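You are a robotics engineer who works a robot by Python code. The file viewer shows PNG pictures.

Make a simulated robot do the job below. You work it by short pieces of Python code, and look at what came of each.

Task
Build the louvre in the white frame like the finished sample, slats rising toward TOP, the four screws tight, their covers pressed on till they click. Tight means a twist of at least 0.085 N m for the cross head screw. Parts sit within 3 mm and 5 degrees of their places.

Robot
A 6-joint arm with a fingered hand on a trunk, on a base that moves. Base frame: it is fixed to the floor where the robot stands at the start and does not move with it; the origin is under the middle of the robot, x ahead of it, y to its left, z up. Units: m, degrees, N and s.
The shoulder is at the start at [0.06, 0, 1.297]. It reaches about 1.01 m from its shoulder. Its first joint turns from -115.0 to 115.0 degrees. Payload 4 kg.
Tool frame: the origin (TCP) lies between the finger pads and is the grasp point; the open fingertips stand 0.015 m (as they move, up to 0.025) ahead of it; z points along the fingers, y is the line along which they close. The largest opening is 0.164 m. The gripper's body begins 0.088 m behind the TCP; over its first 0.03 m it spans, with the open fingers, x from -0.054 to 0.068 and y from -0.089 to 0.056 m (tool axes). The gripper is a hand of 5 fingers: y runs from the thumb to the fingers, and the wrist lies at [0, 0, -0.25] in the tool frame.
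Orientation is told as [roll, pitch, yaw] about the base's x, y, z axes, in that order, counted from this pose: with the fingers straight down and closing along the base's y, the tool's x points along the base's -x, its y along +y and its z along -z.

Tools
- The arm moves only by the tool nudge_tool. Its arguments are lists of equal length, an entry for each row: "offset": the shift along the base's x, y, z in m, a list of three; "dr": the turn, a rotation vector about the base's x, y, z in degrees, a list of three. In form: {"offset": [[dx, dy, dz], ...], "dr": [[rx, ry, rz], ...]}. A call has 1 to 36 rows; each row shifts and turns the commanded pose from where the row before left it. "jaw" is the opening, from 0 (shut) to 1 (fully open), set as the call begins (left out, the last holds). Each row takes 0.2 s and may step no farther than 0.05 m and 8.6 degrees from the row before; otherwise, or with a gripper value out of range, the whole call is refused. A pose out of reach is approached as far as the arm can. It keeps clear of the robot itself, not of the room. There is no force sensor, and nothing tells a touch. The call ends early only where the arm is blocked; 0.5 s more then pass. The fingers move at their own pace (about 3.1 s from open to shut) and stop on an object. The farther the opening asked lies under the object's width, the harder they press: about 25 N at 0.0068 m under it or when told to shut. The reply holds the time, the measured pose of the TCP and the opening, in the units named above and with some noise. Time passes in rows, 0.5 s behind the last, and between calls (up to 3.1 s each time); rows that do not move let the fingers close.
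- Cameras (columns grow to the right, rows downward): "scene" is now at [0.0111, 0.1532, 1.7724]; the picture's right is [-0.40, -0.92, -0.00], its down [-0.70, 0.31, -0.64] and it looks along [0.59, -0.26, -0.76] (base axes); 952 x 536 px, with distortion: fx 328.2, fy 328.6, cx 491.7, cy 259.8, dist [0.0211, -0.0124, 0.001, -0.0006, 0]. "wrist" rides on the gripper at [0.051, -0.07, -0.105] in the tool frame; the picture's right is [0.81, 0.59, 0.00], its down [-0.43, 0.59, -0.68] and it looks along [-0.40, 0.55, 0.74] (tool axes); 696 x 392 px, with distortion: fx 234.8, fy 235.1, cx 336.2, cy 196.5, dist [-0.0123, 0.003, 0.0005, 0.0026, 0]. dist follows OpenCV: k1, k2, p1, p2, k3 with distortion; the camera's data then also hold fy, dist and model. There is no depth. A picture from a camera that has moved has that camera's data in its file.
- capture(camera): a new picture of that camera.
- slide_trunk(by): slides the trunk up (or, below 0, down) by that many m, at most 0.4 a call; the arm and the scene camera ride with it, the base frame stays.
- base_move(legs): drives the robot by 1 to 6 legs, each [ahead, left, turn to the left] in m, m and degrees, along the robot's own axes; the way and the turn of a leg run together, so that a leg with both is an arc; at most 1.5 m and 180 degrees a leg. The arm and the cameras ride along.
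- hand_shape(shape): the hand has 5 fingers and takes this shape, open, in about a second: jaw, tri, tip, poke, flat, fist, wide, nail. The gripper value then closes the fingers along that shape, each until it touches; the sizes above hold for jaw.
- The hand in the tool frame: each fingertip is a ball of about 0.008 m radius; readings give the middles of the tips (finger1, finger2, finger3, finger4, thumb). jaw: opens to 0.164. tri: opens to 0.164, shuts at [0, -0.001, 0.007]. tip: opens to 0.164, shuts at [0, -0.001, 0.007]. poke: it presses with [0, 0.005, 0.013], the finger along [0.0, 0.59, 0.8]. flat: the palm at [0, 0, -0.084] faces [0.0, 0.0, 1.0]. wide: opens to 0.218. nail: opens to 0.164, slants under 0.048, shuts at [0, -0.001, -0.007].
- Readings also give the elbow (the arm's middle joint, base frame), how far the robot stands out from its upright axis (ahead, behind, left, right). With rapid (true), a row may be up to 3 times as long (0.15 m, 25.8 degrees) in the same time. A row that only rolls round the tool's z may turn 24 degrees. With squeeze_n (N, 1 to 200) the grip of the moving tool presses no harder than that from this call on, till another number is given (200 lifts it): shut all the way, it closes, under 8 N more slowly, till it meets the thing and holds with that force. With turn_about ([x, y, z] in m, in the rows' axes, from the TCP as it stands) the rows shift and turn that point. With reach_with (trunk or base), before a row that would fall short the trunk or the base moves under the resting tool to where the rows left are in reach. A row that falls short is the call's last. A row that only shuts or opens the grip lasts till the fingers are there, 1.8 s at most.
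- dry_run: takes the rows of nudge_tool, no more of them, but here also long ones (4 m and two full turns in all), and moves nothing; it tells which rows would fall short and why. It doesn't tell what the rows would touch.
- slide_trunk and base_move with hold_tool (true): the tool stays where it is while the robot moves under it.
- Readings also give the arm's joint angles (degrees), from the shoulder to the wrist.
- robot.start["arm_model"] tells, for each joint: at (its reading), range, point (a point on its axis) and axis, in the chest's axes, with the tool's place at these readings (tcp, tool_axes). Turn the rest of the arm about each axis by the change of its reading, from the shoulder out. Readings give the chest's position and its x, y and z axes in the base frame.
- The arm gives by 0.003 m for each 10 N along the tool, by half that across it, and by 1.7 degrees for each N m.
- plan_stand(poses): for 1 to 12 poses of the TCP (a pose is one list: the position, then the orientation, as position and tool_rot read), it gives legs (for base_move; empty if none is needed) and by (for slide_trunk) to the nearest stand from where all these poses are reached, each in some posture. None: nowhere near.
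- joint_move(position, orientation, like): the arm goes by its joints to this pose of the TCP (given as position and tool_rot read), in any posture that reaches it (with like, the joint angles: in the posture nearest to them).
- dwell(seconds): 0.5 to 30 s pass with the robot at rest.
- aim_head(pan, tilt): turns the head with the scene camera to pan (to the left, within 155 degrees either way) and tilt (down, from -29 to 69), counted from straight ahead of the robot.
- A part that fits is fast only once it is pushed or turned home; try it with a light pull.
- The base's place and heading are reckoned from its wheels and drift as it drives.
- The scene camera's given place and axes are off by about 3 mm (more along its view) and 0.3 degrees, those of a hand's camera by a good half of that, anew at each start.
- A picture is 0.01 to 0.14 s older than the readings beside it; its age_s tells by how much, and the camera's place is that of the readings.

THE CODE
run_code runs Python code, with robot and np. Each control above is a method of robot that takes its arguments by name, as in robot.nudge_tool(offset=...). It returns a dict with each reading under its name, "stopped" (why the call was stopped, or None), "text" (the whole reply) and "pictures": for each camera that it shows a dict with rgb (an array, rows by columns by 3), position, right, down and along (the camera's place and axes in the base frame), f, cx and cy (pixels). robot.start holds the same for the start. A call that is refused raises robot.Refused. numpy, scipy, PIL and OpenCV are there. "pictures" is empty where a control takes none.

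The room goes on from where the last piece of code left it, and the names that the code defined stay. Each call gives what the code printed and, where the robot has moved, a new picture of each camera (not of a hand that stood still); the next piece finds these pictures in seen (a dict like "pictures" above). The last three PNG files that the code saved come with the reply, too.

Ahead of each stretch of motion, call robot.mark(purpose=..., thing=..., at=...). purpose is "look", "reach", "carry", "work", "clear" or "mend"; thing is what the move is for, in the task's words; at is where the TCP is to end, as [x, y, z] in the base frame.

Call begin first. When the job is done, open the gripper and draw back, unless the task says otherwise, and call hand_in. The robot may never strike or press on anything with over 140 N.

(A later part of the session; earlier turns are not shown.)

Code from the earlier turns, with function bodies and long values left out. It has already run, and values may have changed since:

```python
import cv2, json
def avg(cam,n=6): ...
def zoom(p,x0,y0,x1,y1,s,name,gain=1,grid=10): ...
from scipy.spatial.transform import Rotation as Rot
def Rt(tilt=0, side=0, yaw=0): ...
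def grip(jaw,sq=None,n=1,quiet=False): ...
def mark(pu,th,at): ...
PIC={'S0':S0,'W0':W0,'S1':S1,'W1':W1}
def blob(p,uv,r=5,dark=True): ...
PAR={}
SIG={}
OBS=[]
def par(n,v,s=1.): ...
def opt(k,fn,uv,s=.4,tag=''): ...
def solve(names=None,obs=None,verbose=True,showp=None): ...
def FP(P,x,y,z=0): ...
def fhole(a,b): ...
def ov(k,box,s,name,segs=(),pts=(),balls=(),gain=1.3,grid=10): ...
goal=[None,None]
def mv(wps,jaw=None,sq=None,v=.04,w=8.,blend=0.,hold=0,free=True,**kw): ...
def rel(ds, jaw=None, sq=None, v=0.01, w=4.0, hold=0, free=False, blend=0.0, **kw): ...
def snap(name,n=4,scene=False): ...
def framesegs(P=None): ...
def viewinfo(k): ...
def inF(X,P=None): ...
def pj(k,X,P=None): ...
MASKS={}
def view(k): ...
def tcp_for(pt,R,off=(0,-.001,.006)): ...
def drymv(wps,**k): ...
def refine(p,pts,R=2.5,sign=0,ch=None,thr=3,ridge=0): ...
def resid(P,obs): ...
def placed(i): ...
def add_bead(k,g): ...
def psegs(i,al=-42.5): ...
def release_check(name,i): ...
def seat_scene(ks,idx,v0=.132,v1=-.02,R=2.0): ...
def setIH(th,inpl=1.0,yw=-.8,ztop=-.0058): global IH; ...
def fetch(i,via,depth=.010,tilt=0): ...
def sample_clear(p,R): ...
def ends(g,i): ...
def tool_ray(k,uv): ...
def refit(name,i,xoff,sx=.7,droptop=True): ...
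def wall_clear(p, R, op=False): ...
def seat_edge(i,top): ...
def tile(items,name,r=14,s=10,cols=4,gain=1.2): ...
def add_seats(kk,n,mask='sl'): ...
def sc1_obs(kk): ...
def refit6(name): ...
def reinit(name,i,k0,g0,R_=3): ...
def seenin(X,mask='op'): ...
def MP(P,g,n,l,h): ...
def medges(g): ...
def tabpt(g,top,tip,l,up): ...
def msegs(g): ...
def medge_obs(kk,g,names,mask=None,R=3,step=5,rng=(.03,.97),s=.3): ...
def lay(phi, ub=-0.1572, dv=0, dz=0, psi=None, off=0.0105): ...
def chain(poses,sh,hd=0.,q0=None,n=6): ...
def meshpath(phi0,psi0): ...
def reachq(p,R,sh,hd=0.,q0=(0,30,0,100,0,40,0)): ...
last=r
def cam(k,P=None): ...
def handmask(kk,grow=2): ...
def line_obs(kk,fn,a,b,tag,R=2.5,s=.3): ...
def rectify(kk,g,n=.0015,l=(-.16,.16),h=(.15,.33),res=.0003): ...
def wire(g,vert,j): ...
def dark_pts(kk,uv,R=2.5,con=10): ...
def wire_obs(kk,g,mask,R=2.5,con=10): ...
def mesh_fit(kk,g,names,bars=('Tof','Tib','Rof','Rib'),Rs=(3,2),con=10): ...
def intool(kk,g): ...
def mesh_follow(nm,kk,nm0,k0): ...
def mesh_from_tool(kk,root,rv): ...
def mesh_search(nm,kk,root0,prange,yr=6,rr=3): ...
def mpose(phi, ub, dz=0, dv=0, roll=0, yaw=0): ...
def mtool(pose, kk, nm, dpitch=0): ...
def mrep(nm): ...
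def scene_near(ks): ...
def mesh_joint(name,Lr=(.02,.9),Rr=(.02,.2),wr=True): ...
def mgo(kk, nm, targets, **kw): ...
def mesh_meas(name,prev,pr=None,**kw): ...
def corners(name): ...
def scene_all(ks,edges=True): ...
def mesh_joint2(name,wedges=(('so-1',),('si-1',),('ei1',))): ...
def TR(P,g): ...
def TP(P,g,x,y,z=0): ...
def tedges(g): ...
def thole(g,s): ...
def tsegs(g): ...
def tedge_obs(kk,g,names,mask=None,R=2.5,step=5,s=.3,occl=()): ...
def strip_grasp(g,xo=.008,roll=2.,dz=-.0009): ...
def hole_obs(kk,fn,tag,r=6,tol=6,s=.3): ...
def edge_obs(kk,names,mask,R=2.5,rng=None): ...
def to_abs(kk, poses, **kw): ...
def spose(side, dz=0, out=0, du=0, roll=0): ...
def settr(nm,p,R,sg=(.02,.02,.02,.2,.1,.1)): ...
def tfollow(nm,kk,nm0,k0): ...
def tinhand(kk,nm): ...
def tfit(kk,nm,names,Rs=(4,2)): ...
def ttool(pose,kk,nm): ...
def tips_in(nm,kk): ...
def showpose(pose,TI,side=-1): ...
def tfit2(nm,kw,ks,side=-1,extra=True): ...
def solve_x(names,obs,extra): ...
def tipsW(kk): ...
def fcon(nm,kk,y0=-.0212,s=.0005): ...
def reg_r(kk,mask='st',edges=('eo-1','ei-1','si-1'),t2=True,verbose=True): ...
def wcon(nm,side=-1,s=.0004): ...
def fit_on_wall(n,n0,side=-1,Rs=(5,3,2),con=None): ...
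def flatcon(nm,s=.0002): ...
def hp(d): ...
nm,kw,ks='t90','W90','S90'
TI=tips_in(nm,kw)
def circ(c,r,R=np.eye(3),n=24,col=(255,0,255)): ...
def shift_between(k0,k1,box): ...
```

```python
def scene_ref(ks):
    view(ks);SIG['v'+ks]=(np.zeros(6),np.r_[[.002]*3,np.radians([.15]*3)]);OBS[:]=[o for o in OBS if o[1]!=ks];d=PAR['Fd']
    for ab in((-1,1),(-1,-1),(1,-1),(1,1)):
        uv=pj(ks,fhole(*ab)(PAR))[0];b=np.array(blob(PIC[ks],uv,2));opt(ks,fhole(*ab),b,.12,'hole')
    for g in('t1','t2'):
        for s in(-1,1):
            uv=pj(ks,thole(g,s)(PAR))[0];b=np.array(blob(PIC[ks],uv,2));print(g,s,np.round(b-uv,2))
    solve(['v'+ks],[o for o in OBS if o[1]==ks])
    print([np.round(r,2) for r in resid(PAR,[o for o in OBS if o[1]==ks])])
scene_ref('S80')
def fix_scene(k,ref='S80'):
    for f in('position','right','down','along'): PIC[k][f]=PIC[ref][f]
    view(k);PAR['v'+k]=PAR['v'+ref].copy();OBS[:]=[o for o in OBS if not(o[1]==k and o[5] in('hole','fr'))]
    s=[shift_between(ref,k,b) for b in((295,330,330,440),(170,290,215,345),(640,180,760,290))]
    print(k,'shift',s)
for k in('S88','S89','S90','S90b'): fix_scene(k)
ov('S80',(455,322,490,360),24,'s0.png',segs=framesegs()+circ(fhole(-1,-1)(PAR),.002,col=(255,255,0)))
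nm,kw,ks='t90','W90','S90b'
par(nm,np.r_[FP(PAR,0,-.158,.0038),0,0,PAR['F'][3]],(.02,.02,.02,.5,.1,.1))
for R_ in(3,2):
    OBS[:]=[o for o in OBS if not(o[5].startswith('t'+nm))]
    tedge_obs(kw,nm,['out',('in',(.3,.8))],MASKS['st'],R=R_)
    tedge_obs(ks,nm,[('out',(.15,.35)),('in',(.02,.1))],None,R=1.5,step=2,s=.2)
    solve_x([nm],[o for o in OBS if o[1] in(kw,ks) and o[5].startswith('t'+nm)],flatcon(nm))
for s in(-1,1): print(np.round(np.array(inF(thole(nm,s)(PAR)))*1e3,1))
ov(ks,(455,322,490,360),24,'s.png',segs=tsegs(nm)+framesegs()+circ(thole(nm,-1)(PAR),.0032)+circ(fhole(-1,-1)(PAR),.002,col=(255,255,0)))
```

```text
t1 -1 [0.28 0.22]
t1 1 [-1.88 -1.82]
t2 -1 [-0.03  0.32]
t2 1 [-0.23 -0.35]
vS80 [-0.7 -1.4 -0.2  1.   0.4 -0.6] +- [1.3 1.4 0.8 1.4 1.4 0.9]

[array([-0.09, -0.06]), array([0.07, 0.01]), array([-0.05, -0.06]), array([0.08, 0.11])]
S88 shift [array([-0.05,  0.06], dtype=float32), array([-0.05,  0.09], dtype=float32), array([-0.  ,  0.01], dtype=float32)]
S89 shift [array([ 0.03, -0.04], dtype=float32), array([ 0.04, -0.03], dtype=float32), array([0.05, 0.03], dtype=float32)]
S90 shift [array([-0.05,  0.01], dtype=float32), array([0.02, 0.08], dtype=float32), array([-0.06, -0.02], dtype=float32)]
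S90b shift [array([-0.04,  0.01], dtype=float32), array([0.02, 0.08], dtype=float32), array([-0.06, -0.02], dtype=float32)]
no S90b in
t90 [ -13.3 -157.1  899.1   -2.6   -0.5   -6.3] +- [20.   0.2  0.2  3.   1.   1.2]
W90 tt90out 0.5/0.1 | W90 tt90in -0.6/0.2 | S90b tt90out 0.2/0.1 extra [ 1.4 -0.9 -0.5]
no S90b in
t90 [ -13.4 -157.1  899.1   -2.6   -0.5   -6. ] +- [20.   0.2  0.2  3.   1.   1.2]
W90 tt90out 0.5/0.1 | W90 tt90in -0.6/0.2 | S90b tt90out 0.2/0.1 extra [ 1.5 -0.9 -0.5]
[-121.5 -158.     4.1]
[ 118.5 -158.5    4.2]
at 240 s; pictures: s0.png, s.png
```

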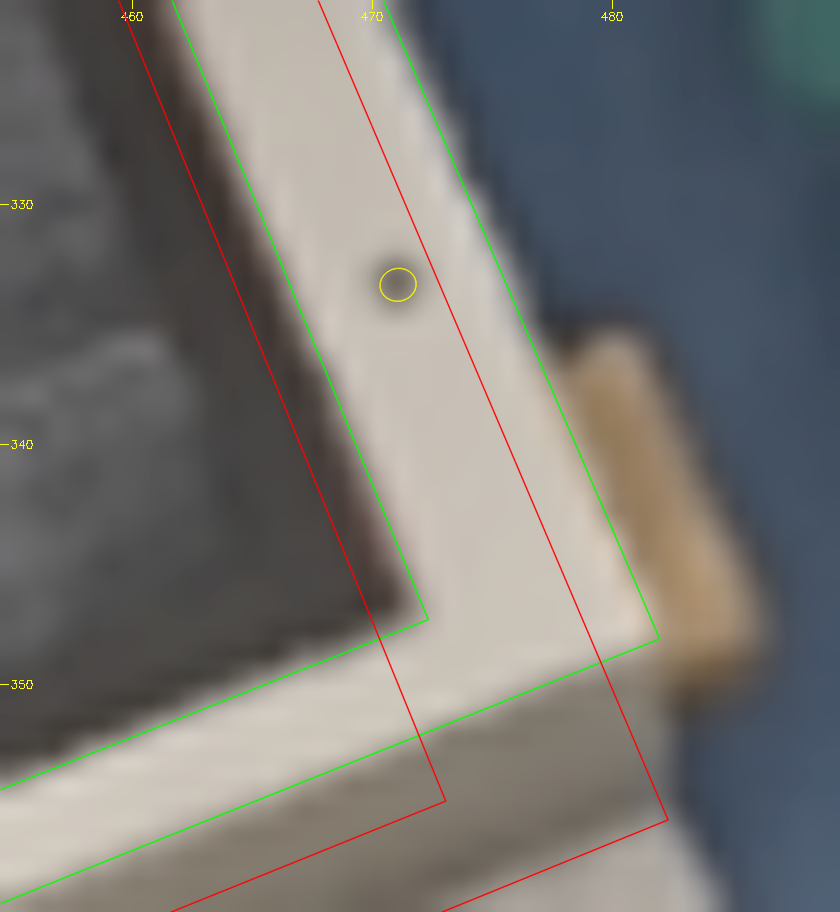

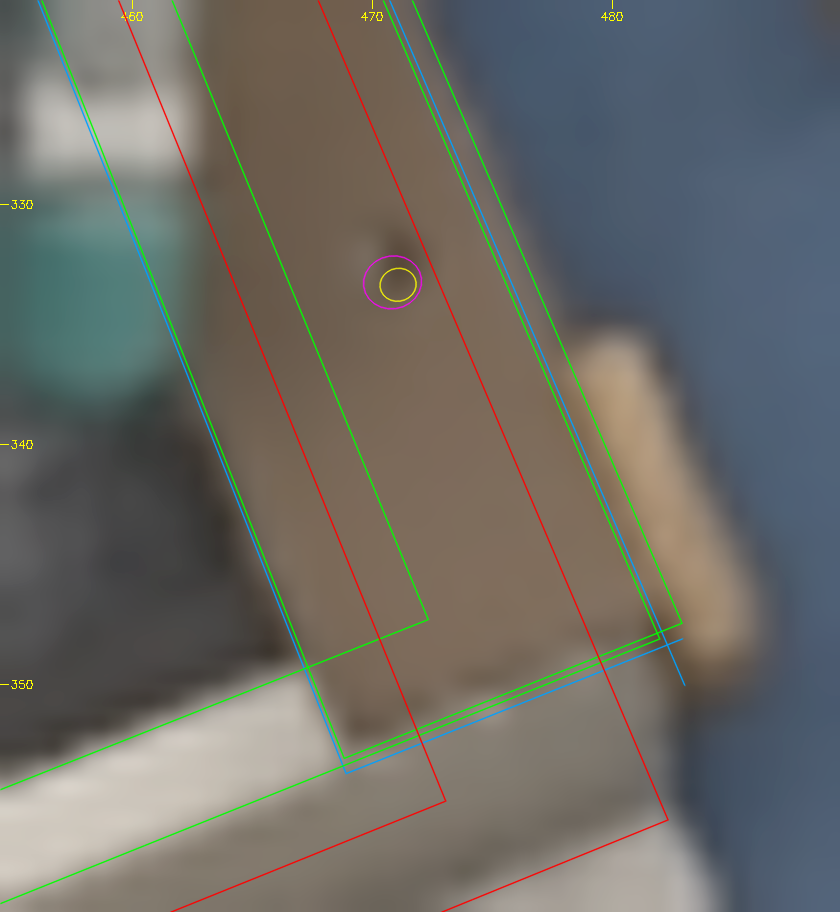

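```python
mark('clear','right strip',goal[0]+[-.006,-.002,0])
rel([(np.array([0,-.0018,0]),None),(np.array([-.006,0,0]),None)],v=.007)
snap('91',6,scene=True);fix_scene('S91');print(last['gripper_width'],last['fingertips'])
reg_r('W91',edges=('eo-1','ei-1'))
ov('W91',(600,0,680,50),16,'w.png',segs=circ(fhole(1,-1)(PAR)+[0,0,.0038],.0032)+circ(fhole(1,-1)(PAR),.002,col=(255,255,0)),grid=10,gain=1.6)
zoom(PIC['W91'],600,0,680,50,16,'w2.png',1.8,10)
```

```text
t 241.3 p [-0.0323 -0.1561  0.9037] off mm [-2.   1.5 -0.8] deg [-0.15 -0.13 -0.07] w 0.0487 stop None
S91 shift [array([ 0.07, -0.04], dtype=float32), array([ 0.07, -0.08], dtype=float32), array([0.05, 0.01], dtype=float32)]
0.0487 [[0.1122, -0.0355, -0.0111], [0.0192, 0.0262, 0.0063], [-0.0184, 0.0264, 0.0069], [-0.1121, -0.0373, -0.0113], [0.0007, -0.0318, 0.0057]]
vW91 [ 2.4 -0.8 -0.4  0.2  2.2  0.9] +- [0.7 0.5 0.5 1.8 1.8 1.5]
at 241 s; pictures: scene, wrist, w.png, w2.png
```

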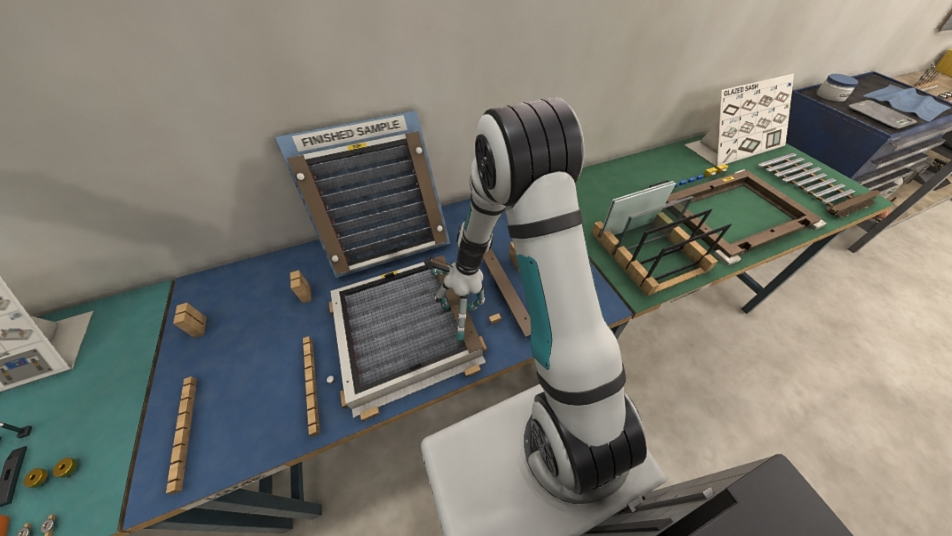

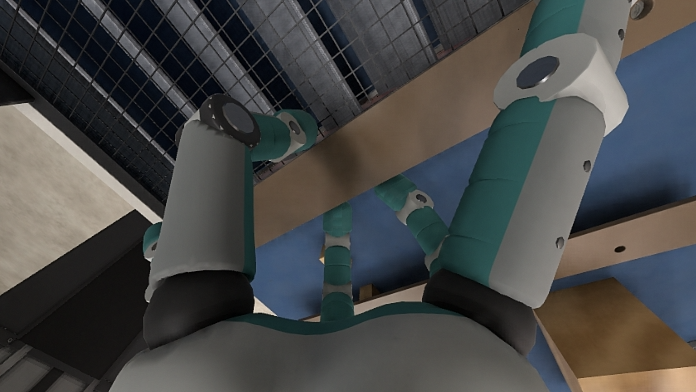

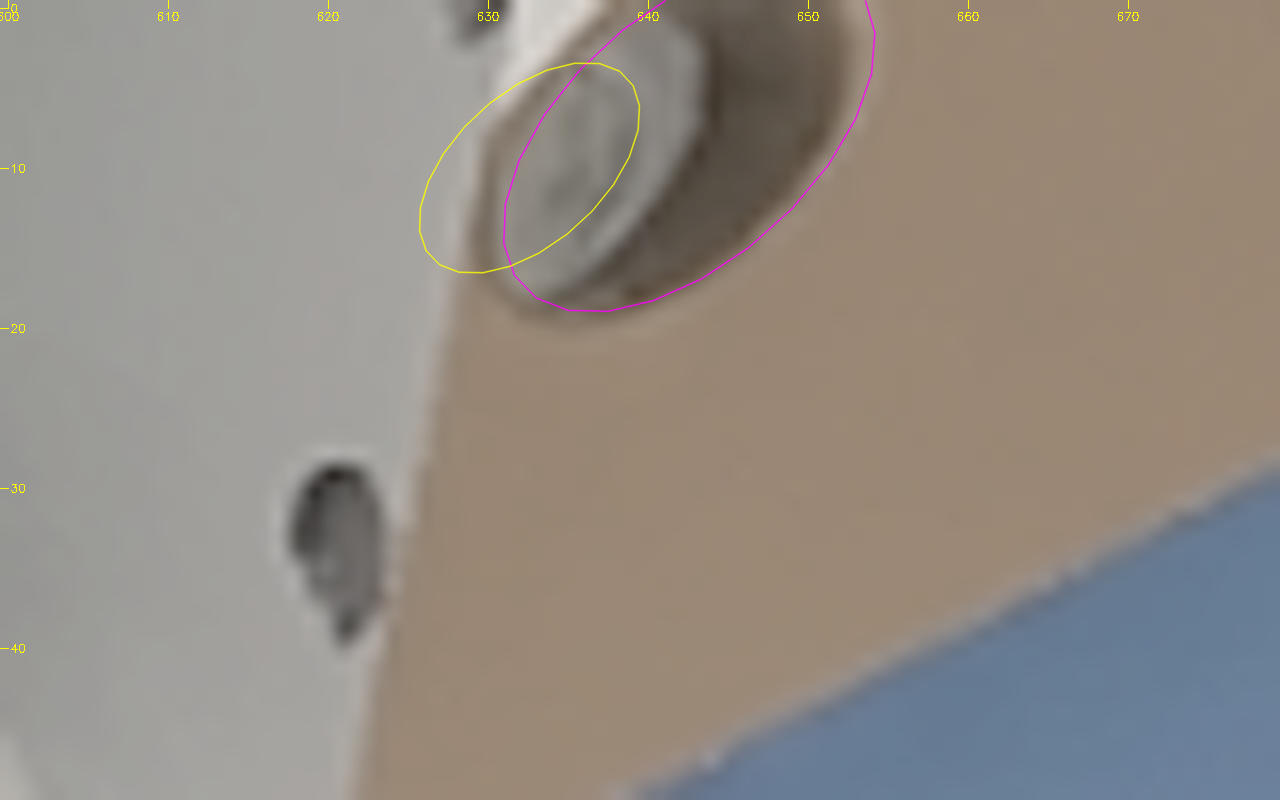

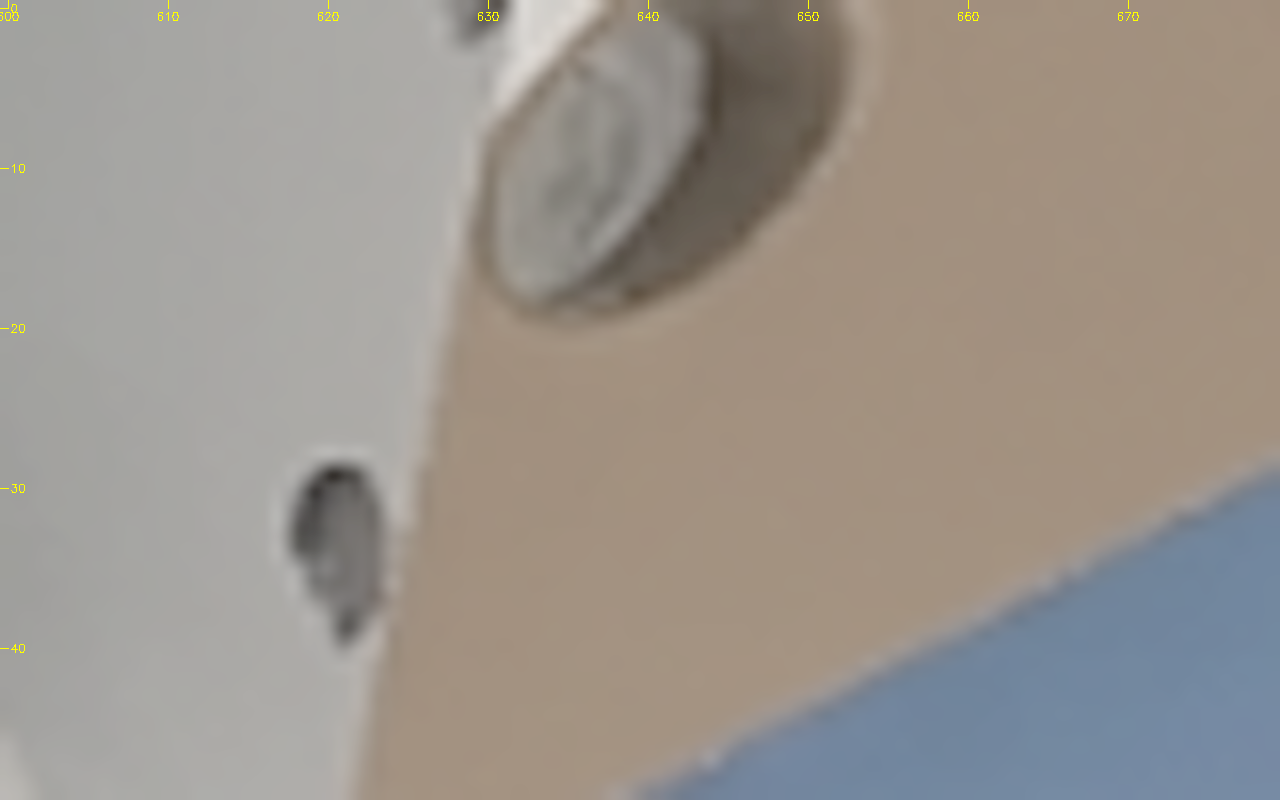

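```python
print('strip shift S90b->S91',shift_between('S90b','S91',(464,340,486,356)))
par('tR',np.r_[FP(PAR,-.0003,-.1584,.0036),0,0,PAR['F'][3]-.002],(.001,.001,.0003,.003,.001,.003))
def strip_grasp2(g,xo=0.,roll=.5,depth=.0015):
    R=TR(PAR,g)@Rot.from_euler('x',roll,degrees=True).as_matrix()@Rt(0,0,90)
    return tcp_for(TP(PAR,g,xo,PAR['td'][1]+.006,-depth),R,(0,.023,.0054)),R
def pjtool(pose,X):
    p,R=pose;k='W91';p0,R0=viewinfo(k);return pj(k,p0+(R0@R.T@(np.atleast_2d(X)-p).T).T)
for xo in(-.008,-.004,0,.004,.008):
    G=strip_grasp2('t2',xo);print(xo,G[0],np.round(pjtool(G,[thole('t2',-1)(PAR),thole('t2',1)(PAR)])),np.round(pjtool((G[0]+[0,0,.03],G[1]),[thole('t2',-1)(PAR),thole('t2',1)(PAR)])))
```

```text
strip shift S90b->S91 [ 0.14 -0.  ]
-0.008 [-0.0259 -0.3112  0.875 ] [[563.  33.]
 [201. 247.]] [[518.  22.]
 [215. 218.]]
-0.004 [-0.0219 -0.3112  0.875 ] [[576.  25.]
 [204. 245.]] [[528.  16.]
 [218. 217.]]
0 [-0.0179 -0.3112  0.875 ] [[589.  18.]
 [207. 243.]] [[538.  10.]
 [221. 215.]]
0.004 [-0.0139 -0.3112  0.875 ] [[603.  10.]
 [210. 241.]] [[548.   3.]
 [224. 213.]]
0.008 [-0.0099 -0.3113  0.875 ] [[617.   1.]
 [213. 240.]] [[558.  -4.]
 [226. 211.]]
at 241 s; pictures: none, as the robot has not moved
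```

```python
G=strip_grasp2('t2',.002)
p0,R0=goal[0].copy(),goal[1].copy()
wps=[(p0+[0,-.001,.03],R0),(np.array([-.03,-.225,.965]),Rt(0,0,0)),(np.array([-.018,-.300,.935]),Rt(0,0,82)),(G[0]+[0,0,.028],G[1])]
drymv(wps,v=[.018,.05,.05,.025],w=13.,blend=.8)
mark('reach','left strip',G[0])
mv(wps,jaw=.33,v=[.018,.05,.05,.025],w=13.,blend=.8,rapid=True)
snap('92',4,scene=True);fix_scene('S92');view('W92');print(last['joint angles'],last['fingertips'])
ov('W92',(0,0,696,392),2,'w.png',segs=tsegs('t2')+tsegs('tR')+framesegs(),pts=[thole(g,s)(PAR) for g in('t2','tR') for s in(-1,1)],grid=50)
```

```text
rows 18 maxerr 0.0 min [   3.   26.  113.    0.   30. -104.] max [ 14.  36. 119.  30.  38.  63.] step [ 1.  3.  1.  4.  2. 14.] end [  14.   36.  113.    1.   31. -104.]
every row is in reach
t 245.4 p [-0.0172 -0.3112  0.9013] off mm [-1.3  0.  -1.7] deg [0.09 0.35 0.13] w 0.0551 stop None
S92 shift [array([-0.1 ,  0.14], dtype=float32), array([-0.12,  0.14], dtype=float32), array([ 0.05, -0.01], dtype=float32)]
[14.2, 36.3, 0.0, 113.2, 0.9, 30.8, -104.4] [[0.1122, -0.0355, -0.0111], [0.0209, 0.0282, 0.0065], [-0.0213, 0.0285, 0.0072], [-0.1121, -0.0373, -0.0113], [-0.0001, -0.0349, 0.0063]]
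at 245 s; pictures: scene, wrist, w.png
```

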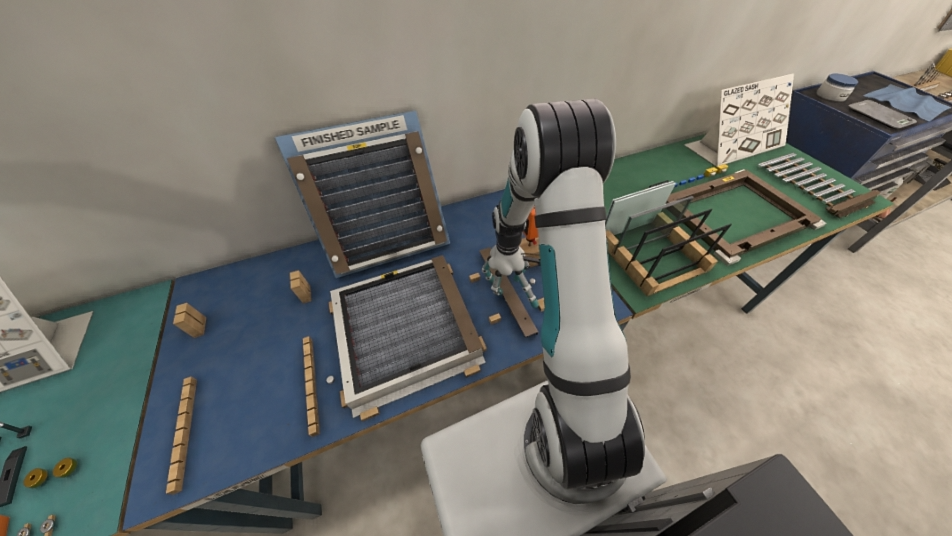

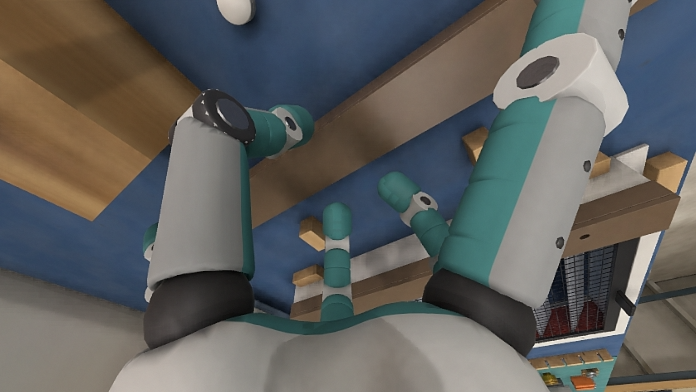

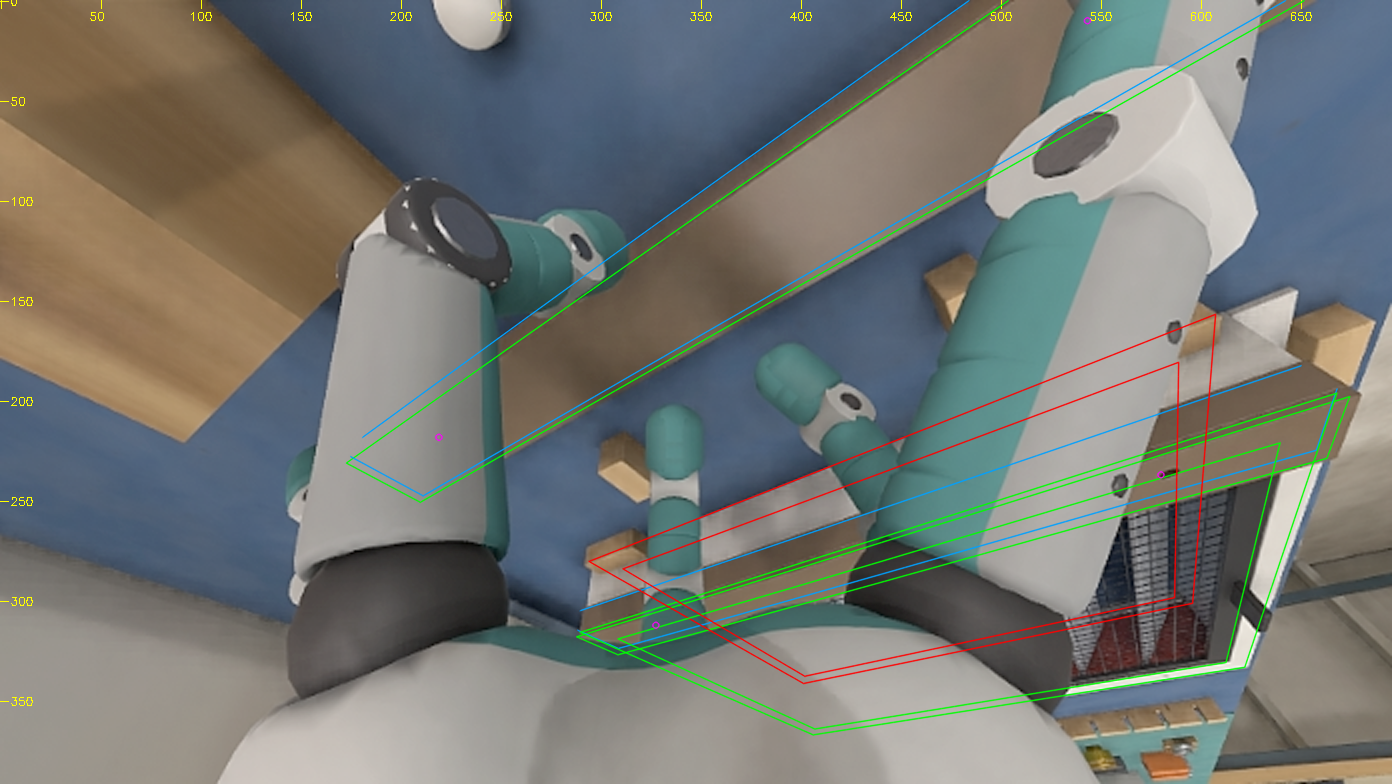

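```python
kk='W92'
def reg92(kk,R0=6,mask='t33',names=None):
    view(kk);SIG['v'+kk]=(np.zeros(6),np.r_[[.002]*3,np.radians([.25]*3)])
    for R_ in(R0,3,2):
        OBS[:]=[o for o in OBS if o[1]!=kk]
        tedge_obs(kk,'t2',['in'],MASKS[mask],R=R_)
        hole_obs(kk,thole('tR',-1),'tRn',5,8)
        if R_<R0:
            tedge_obs(kk,'t2',['out'],MASKS[mask],R=R_);tedge_obs(kk,'tR',['in','n'],MASKS[mask],R=R_,step=3)
            edge_obs(kk,['eo-1','ei-1','so1'],MASKS[mask],R=R_)
        solve(['v'+kk],[o for o in OBS if o[1]==kk],verbose=R_==2)
reg92(kk)
print(viewinfo(kk)[0],goal[0],Rot.from_matrix(viewinfo(kk)[1]@goal[1].T).as_rotvec(degrees=True),[(o[5],len(o[3])) for o in OBS if o[1]==kk])
ov(kk,(230,0,560,260),4,'w.png',segs=tsegs('t2'),balls=[(x,.008) for x in tipsW(kk)],grid=20,gain=1.5)
ov(kk,(520,130,696,370),5,'w2.png',segs=tsegs('tR')+framesegs(),pts=[thole('tR',-1)(PAR),fhole(-1,1)(PAR)],grid=20,gain=1.2)
```

```text
vW92 [-2.2 -0.8  2.   0.2  3.2  4.2] +- [0.4 0.3 0.3 1.2 1.3 1.1]
W92 tRn [0.3 0.9]
[-0.0153 -0.3116  0.8993] [-0.0159 -0.3112  0.903 ] [0.2569 0.5941 0.082 ] [('tt2in', 56), ('tRn', 2), ('tt2out', 43), ('ttRin', 29), ('ttRn', 9), ('@eo-1', 19), ('@ei-1', 17), ('@so1', 15)]
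at 245 s; pictures: w.png, w2.png
```

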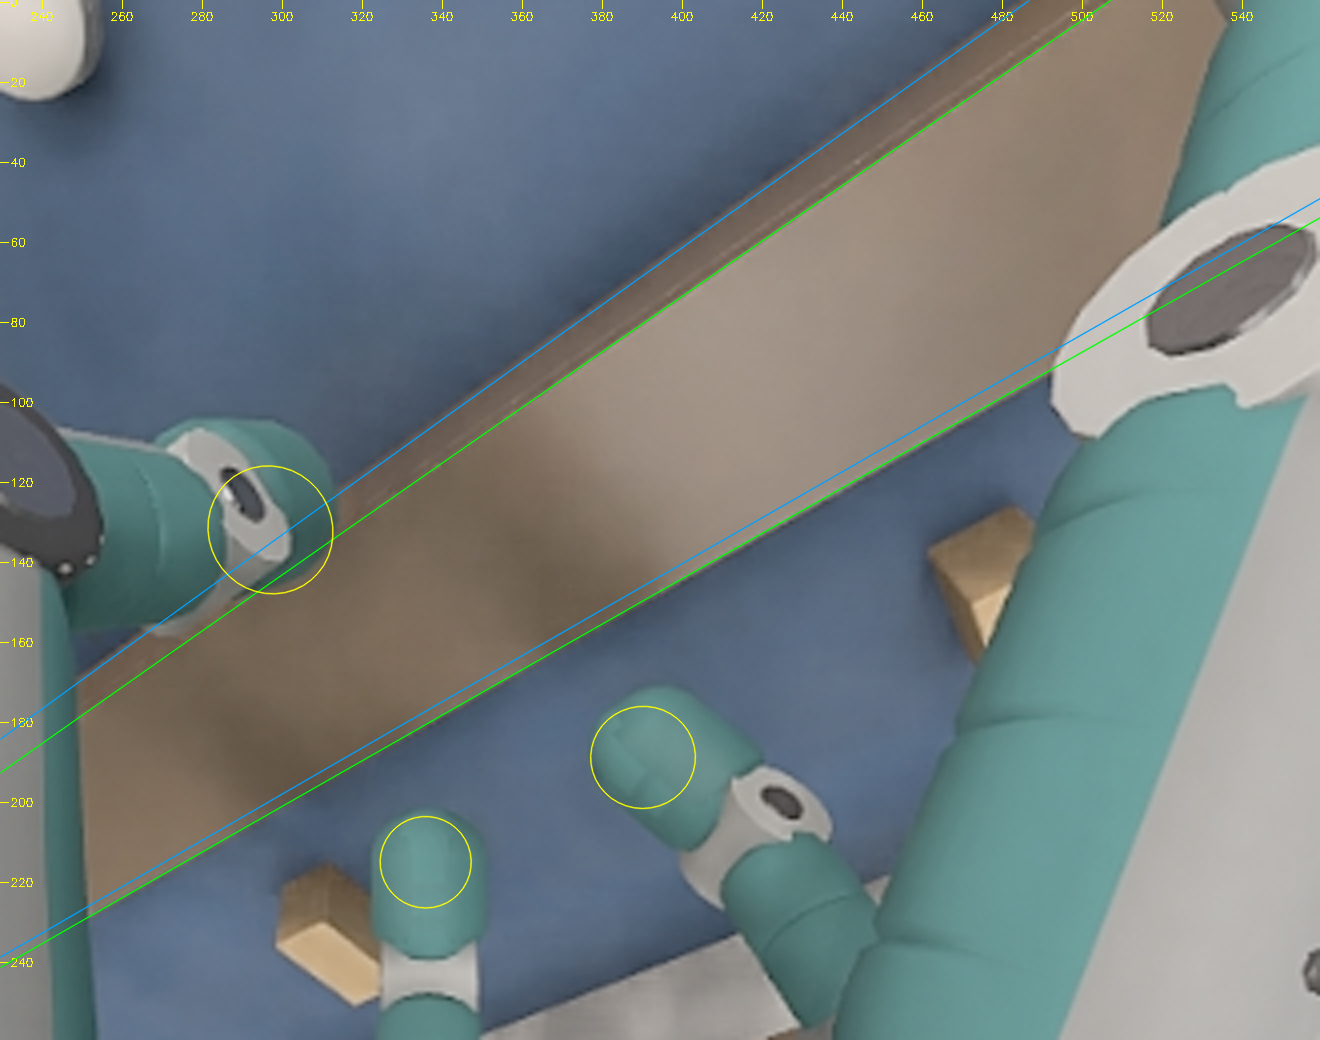

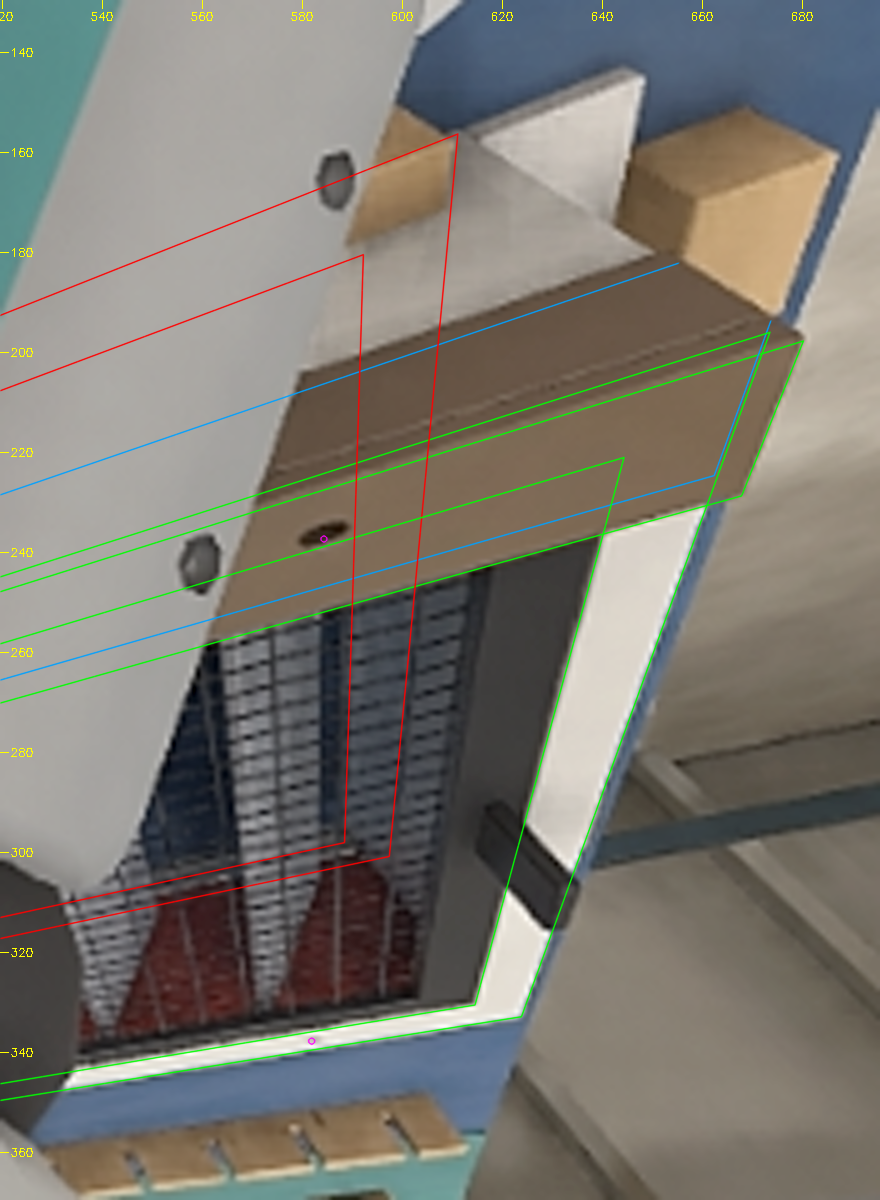

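```python
td0=PAR['td'].copy();print(SIG['td'])
def rawinfo(k):
    s=PAR['v'+k].copy();PAR['v'+k]=np.zeros(6);r=viewinfo(k);PAR['v'+k]=s;return r
for k in('W80','W81','W82','W85','W87','W88','W89','W90','W91','W92'):
    if 'v'+k in PAR: print(k,'reg-raw',np.round((viewinfo(k)[0]-rawinfo(k)[0])*1e3,1),'reg-cmd',np.round((viewinfo(k)[0]-PIC[k]['cmd'][0])*1e3,1),'raw-cmd',np.round((rawinfo(k)[0]-PIC[k]['cmd'][0])*1e3,1),[o[5] for o in OBS if o[1]==k])
SIG['td']=(td0.copy(),np.array([1e-5,.001,.001,1e-5,1e-5]))
solve(['vW92','td'],[o for o in OBS if o[1]=='W92'])
print(viewinfo('W92')[0]);td92=PAR['td'].copy()
```

```text
(array([0.17 , 0.024, 0.014, 0.003, 0.008]), array([0.003, 0.003, 0.003, 0.001, 0.004]))
W80 reg-raw [ 2.7 -0.3 -0.9] reg-cmd [ 0.7 -1.7 -0.2] raw-cmd [-2.  -1.4  0.7] ['@so-1', '@eo-1', '@ei-1', '@h', 'tth', 'tt1out', 'tt2out', 'tt2inl', 'tt2f']
W81 reg-raw [ 3.5  0.3 -1.4] reg-cmd [ 1.6 -1.  -1.2] raw-cmd [-1.9 -1.3  0.3] ['@so-1', '@si-1', '@h', '@t2', '@t2', '@t1', 'tt1out']
W82 reg-raw [ 3.4  0.2 -1.4] reg-cmd [ 1.5 -0.9 -1.2] raw-cmd [-1.9 -1.1  0.2] ['@so-1', '@si-1', '@h', '@t2', '@t2', 'tt82out', 'tt82inl', 'tt82h']
W85 reg-raw [ 1.7 -0.   0.2] reg-cmd [ 1.5 -1.  -0.6] raw-cmd [-0.1 -1.  -0.8] ['@eo-1', '@ei-1', '@si-1', 's2f', 'tt2out', 'tt85out', 'tt85inl', 'tt85h']
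W87 reg-raw [ 1.3 -0.6 -1.3] reg-cmd [ 1.2 -1.7 -0.5] raw-cmd [-0.1 -1.2  0.7] ['@eo-1', '@ei-1', '@si-1', 's2f', 'tt2out', 'tt87out', 'tt87inl', 'tt87h']
W88 reg-raw [ 2.2  0.6 -0. ] reg-cmd [ 0.9 -2.  -0.7] raw-cmd [-1.3 -2.6 -0.7] ['@eo-1', '@ei-1', '@si-1', 's2f', 'tt2out', 'tt88out', 'tt88inl', 'tt88h']
W89 reg-raw [ 2.5 -0.2 -0.2] reg-cmd [ 0.9 -2.3 -1. ] raw-cmd [-1.5 -2.1 -0.8] ['@eo-1', '@ei-1', 's2f', 'tt2out', 'tt89out', 'tt89in']
W90 reg-raw [ 1.9 -0.2  0.1] reg-cmd [ 1.9 -1.6 -1.3] raw-cmd [-0.  -1.4 -1.3] ['@eo-1', '@ei-1', 's2f', 'tt2out', 'tt90out', 'tt90in']
W91 reg-raw [ 2.7 -0.8 -0.5] reg-cmd [ 1.6 -1.5 -2.2] raw-cmd [-1.1 -0.8 -1.8] ['@eo-1', '@ei-1', 's2f', 'tt2out']
W92 reg-raw [ 1.9 -0.4 -2. ] reg-cmd [ 1.  -0.4 -3. ] raw-cmd [-0.8  0.  -1. ] ['tt2in', 'tRn', 'tt2out', 'ttRin', 'ttRn', '@eo-1', '@ei-1', '@so1']
vW92 [-2.2  0.1  1.9  0.3  2.5  2.1] +- [0.5 0.4 0.5 1.2 1.3 1.2]
td [169.5  25.2  13.9   3.8  15.5] +- [0.  0.4 0.5 0.  0. ]

[-0.0149 -0.3112  0.9   ]
at 245 s; pictures: none, as the robot has not moved
```

```python
PAR['td'][:]=[.1697,.0243,.0147,.0038,.017]
solve(['vW92'],[o for o in OBS if o[1]=='W92']);print(viewinfo('W92')[0])
G=strip_grasp2('t2',.002,depth=.0014)
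to_abs('W92',[G],v=.012,w=3.)
snap('93',5);print(last['fingertips'])
view('W93');PAR['vW93']=PAR['vW92'].copy();reg92('W93',R0=4)
print(viewinfo('W93')[0],G[0],rawinfo('W93')[0],rawinfo('W92')[0],np.round(tips_in('t2','W93')*1e3,1))
ov('W93',(230,0,560,260),4,'w.png',segs=tsegs('t2'),balls=[(x,.008) for x in tipsW('W93')],grid=20,gain=1.5)
```

```text
vW92 [-2.6 -0.4  1.4  0.5  2.3  2.9] +- [0.4 0.3 0.3 1.2 1.3 1. ]
W92 tRn [0.2 0.7]
[-0.0151 -0.3121  0.9   ]
t 246.6 p [-0.0178 -0.3107  0.8759] off mm [-1.9  0.4  0.7] deg [-0.47 -0.32  0.06] w 0.0551 stop None
[[0.1122, -0.0355, -0.0111], [0.0209, 0.0282, 0.0065], [-0.0213, 0.0285, 0.0072], [-0.1121, -0.0373, -0.0113], [-0.0001, -0.0349, 0.0063]]
no W93 n
no W93 n
vW93 [-2.4  0.9  0.9 -1.3  3.9  0.8] +- [0.3 0.3 0.3 1.1 1.2 1. ]

[-0.0154 -0.3107  0.8759] [-0.0159 -0.3111  0.8751] [-0.0178 -0.3107  0.8759] [-0.0172 -0.3112  0.9013] [[-109.7  -28.2   15.2]
 [ -18.5   35.8   -1.9]
 [  23.7   36.3   -2.4]
 [ 114.6  -29.3   16.2]
 [   2.7  -27.2   -1.8]]
at 247 s; pictures: scene, wrist, w.png
```

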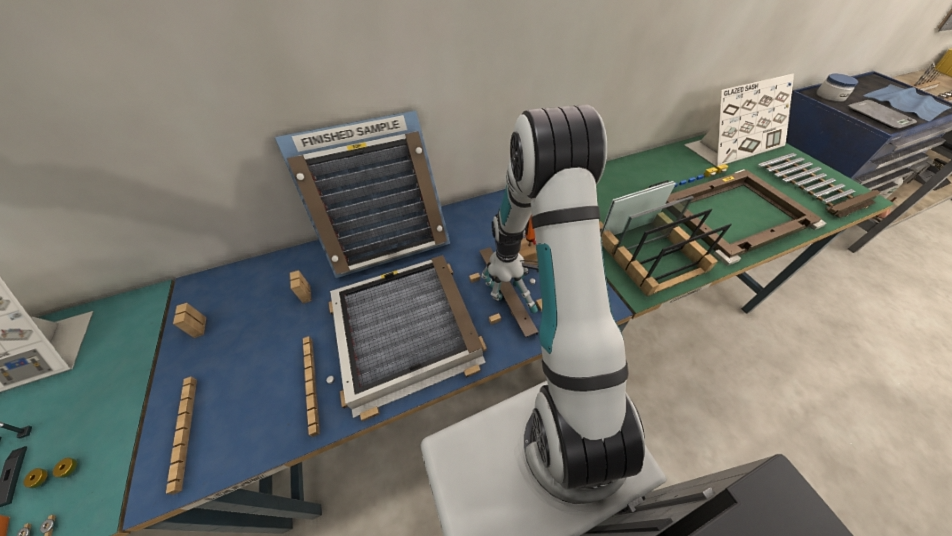

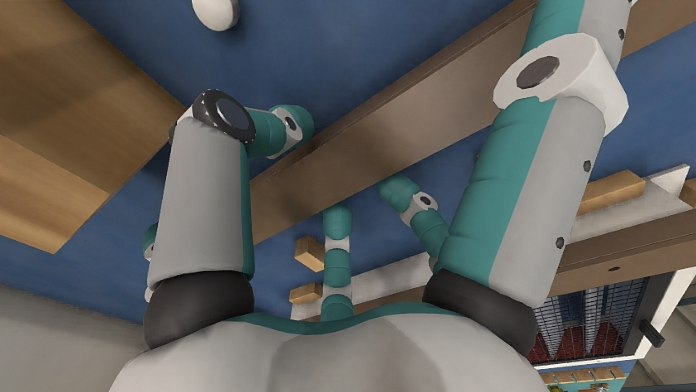

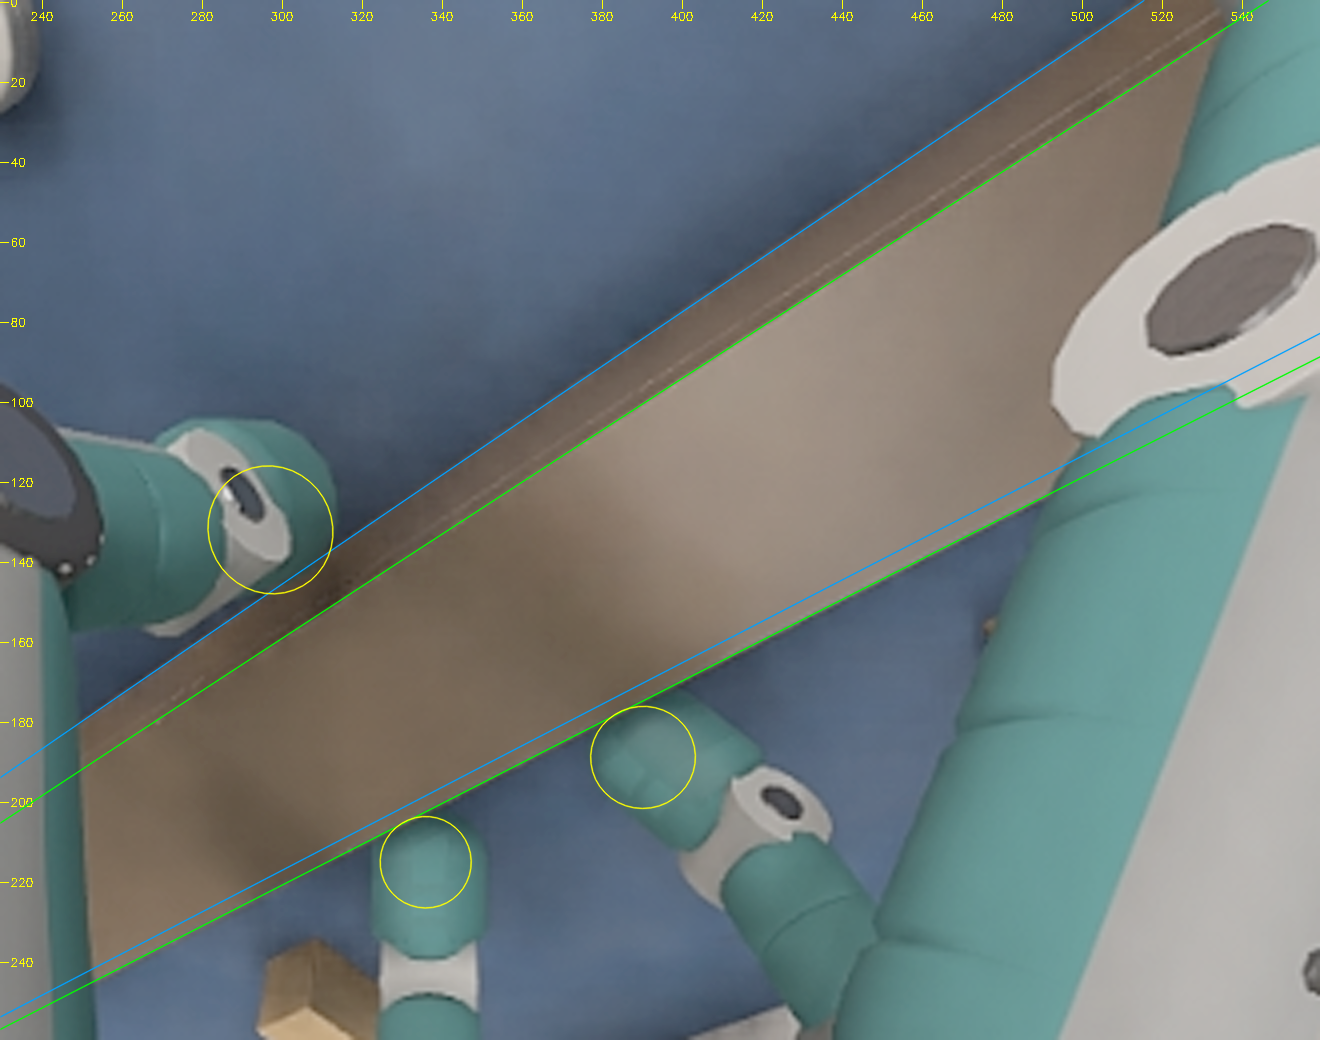

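```python
rel([(np.array([0,-.0004,-.0004]),None)],jaw=.2,sq=6,v=.004)
print(last['gripper_width'],last['fingertips'],last['clock'])
grip(.2,6)
snap('94',5);print(last['fingertips'])
view('W94');PAR['vW94']=PAR['vW93'].copy()
ov('W94',(230,0,640,260),3,'w.png',segs=tsegs('t2'),balls=[(x,.008) for x in tipsW('W94')],pts=[thole('t2',-1)(PAR)],grid=20,gain=1.5)
```

```text
t 247.9 p [-0.0173 -0.3108  0.8757] off mm [-1.4  0.6  1. ] deg [-0.46 -0.36  0.13] w 0.0436 stop None
0.0436 [[0.1057, -0.0341, -0.0032], [0.0158, 0.0225, 0.0051], [-0.0163, 0.024, 0.0058], [-0.1041, -0.034, -0.0042], [-0.0005, -0.0293, 0.0055]] 247.9
t 248.6 p [-0.0193 -0.3111  0.8769] err mm [-2.1 -0.4 -0.1] deg [   2.7    22.78 -178.39] w 0.0426
[[0.0924, -0.0297, 0.003], [0.0158, 0.0225, 0.0051], [-0.0163, 0.024, 0.0058], [-0.0917, -0.0311, 0.0025], [-0.0005, -0.0293, 0.0055]]
at 249 s; pictures: scene, wrist, w.png
```

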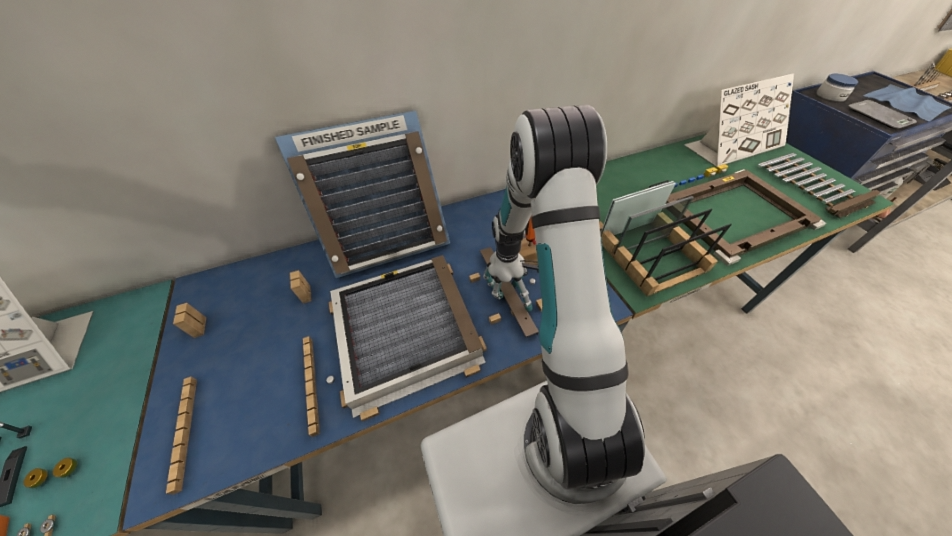

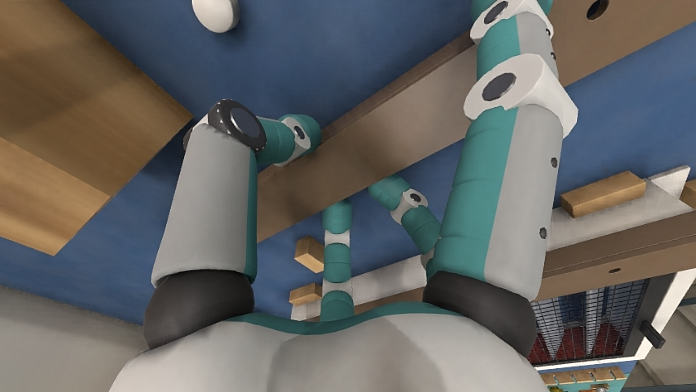

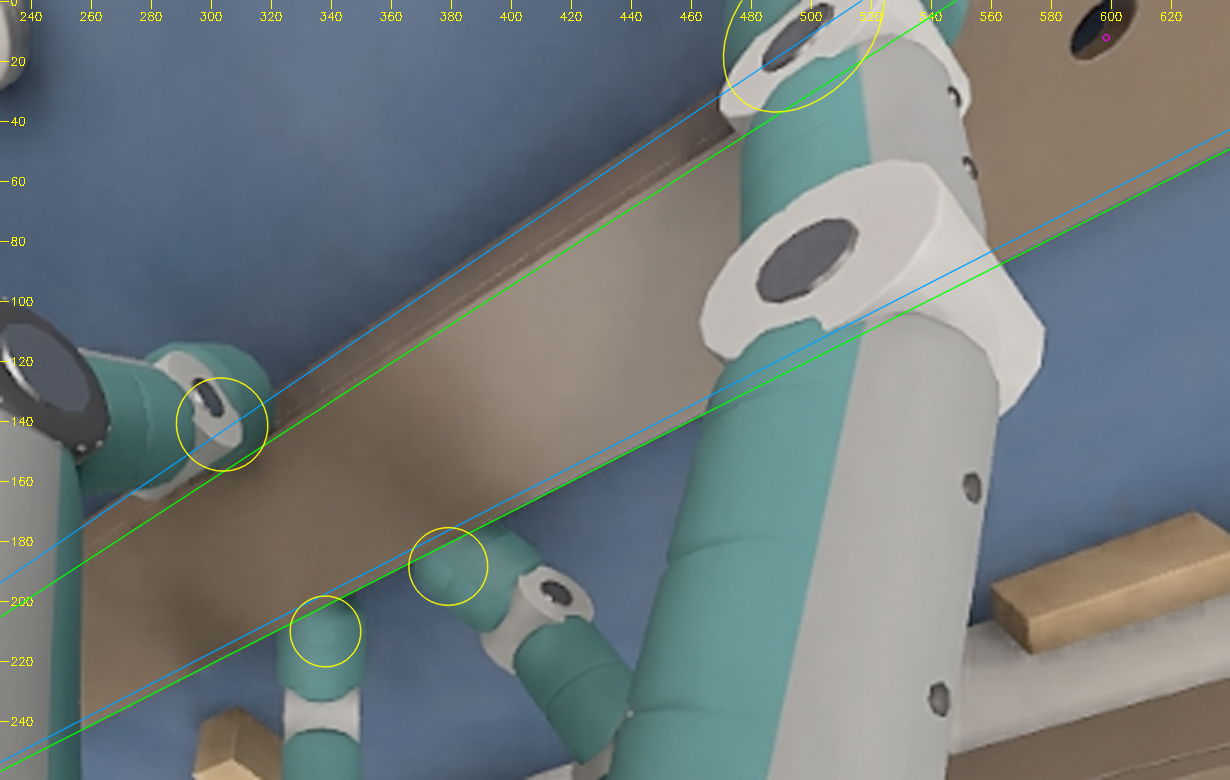

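```python
mark('carry','left strip',FP(PAR,0,.152,.008))
rel([(np.array([0,0,.007]),None)],v=.004,hold=2)
snap('95',5,scene=True);print(last['gripper_width'],last['fingertips'])
def edgepx(k,ref,names=('out','in','outl')):
    # edge offsets of the strip in picture k against the pose it had in the hand in picture ref
    for n in names:
        a,b=tedges(ref[1])[n](PAR);uv=pj(ref[0],a+np.linspace(.02,.98,300)[:,None]*(b-a))
        for x0,x1 in((262,275),(345,365),(420,460),(585,680)):
            s=uv[(uv[:,0]>x0)&(uv[:,0]<x1)&(uv[:,1]>6)]
            if len(s)>2:
                q=refine(PIC[k],s,4)
                if len(q)>1: print(n,x0,round(float(np.median(q[:,1]-np.interp(q[:,0],*s[np.argsort(s[:,0])].T))),2),end=' | ')
    print('hole',np.round(blob(PIC[k],(597,9),9),2))
edgepx('W94',('W94','t2'));edgepx('W95',('W94','t2'))
zoom(PIC['W95'],230,0,640,260,3,'w.png',1.5,20)
```

```text
t 249.6 p [-0.0173 -0.3102  0.8826] off mm [-1.4  1.2  0.9] deg [-0.41 -0.4   0.06] w 0.0426 stop None
0.0426 [[0.0903, -0.0303, 0.0049], [0.0158, 0.0225, 0.0051], [-0.0163, 0.024, 0.0058], [-0.09, -0.0297, 0.0047], [-0.0005, -0.0293, 0.0055]]
out 262 -1.86 | out 345 -2.82 | out 420 -3.07 | in 262 0.05 | in 345 -0.11 | in 420 -0.38 | in 585 -0.78 | outl 262 -1.36 | outl 345 -1.96 | outl 420 -2.67 | hole [594.41   6.9 ]
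out 262 -0.87 | out 345 -3.54 | out 420 -4.52 | in 262 0.78 | in 345 -0.17 | in 420 -1.23 | in 585 -3.35 | outl 262 -0.75 | outl 345 -2.24 | outl 420 -3.68 | hole [597.22   5.63]
at 250 s; pictures: scene, wrist, w.png
```

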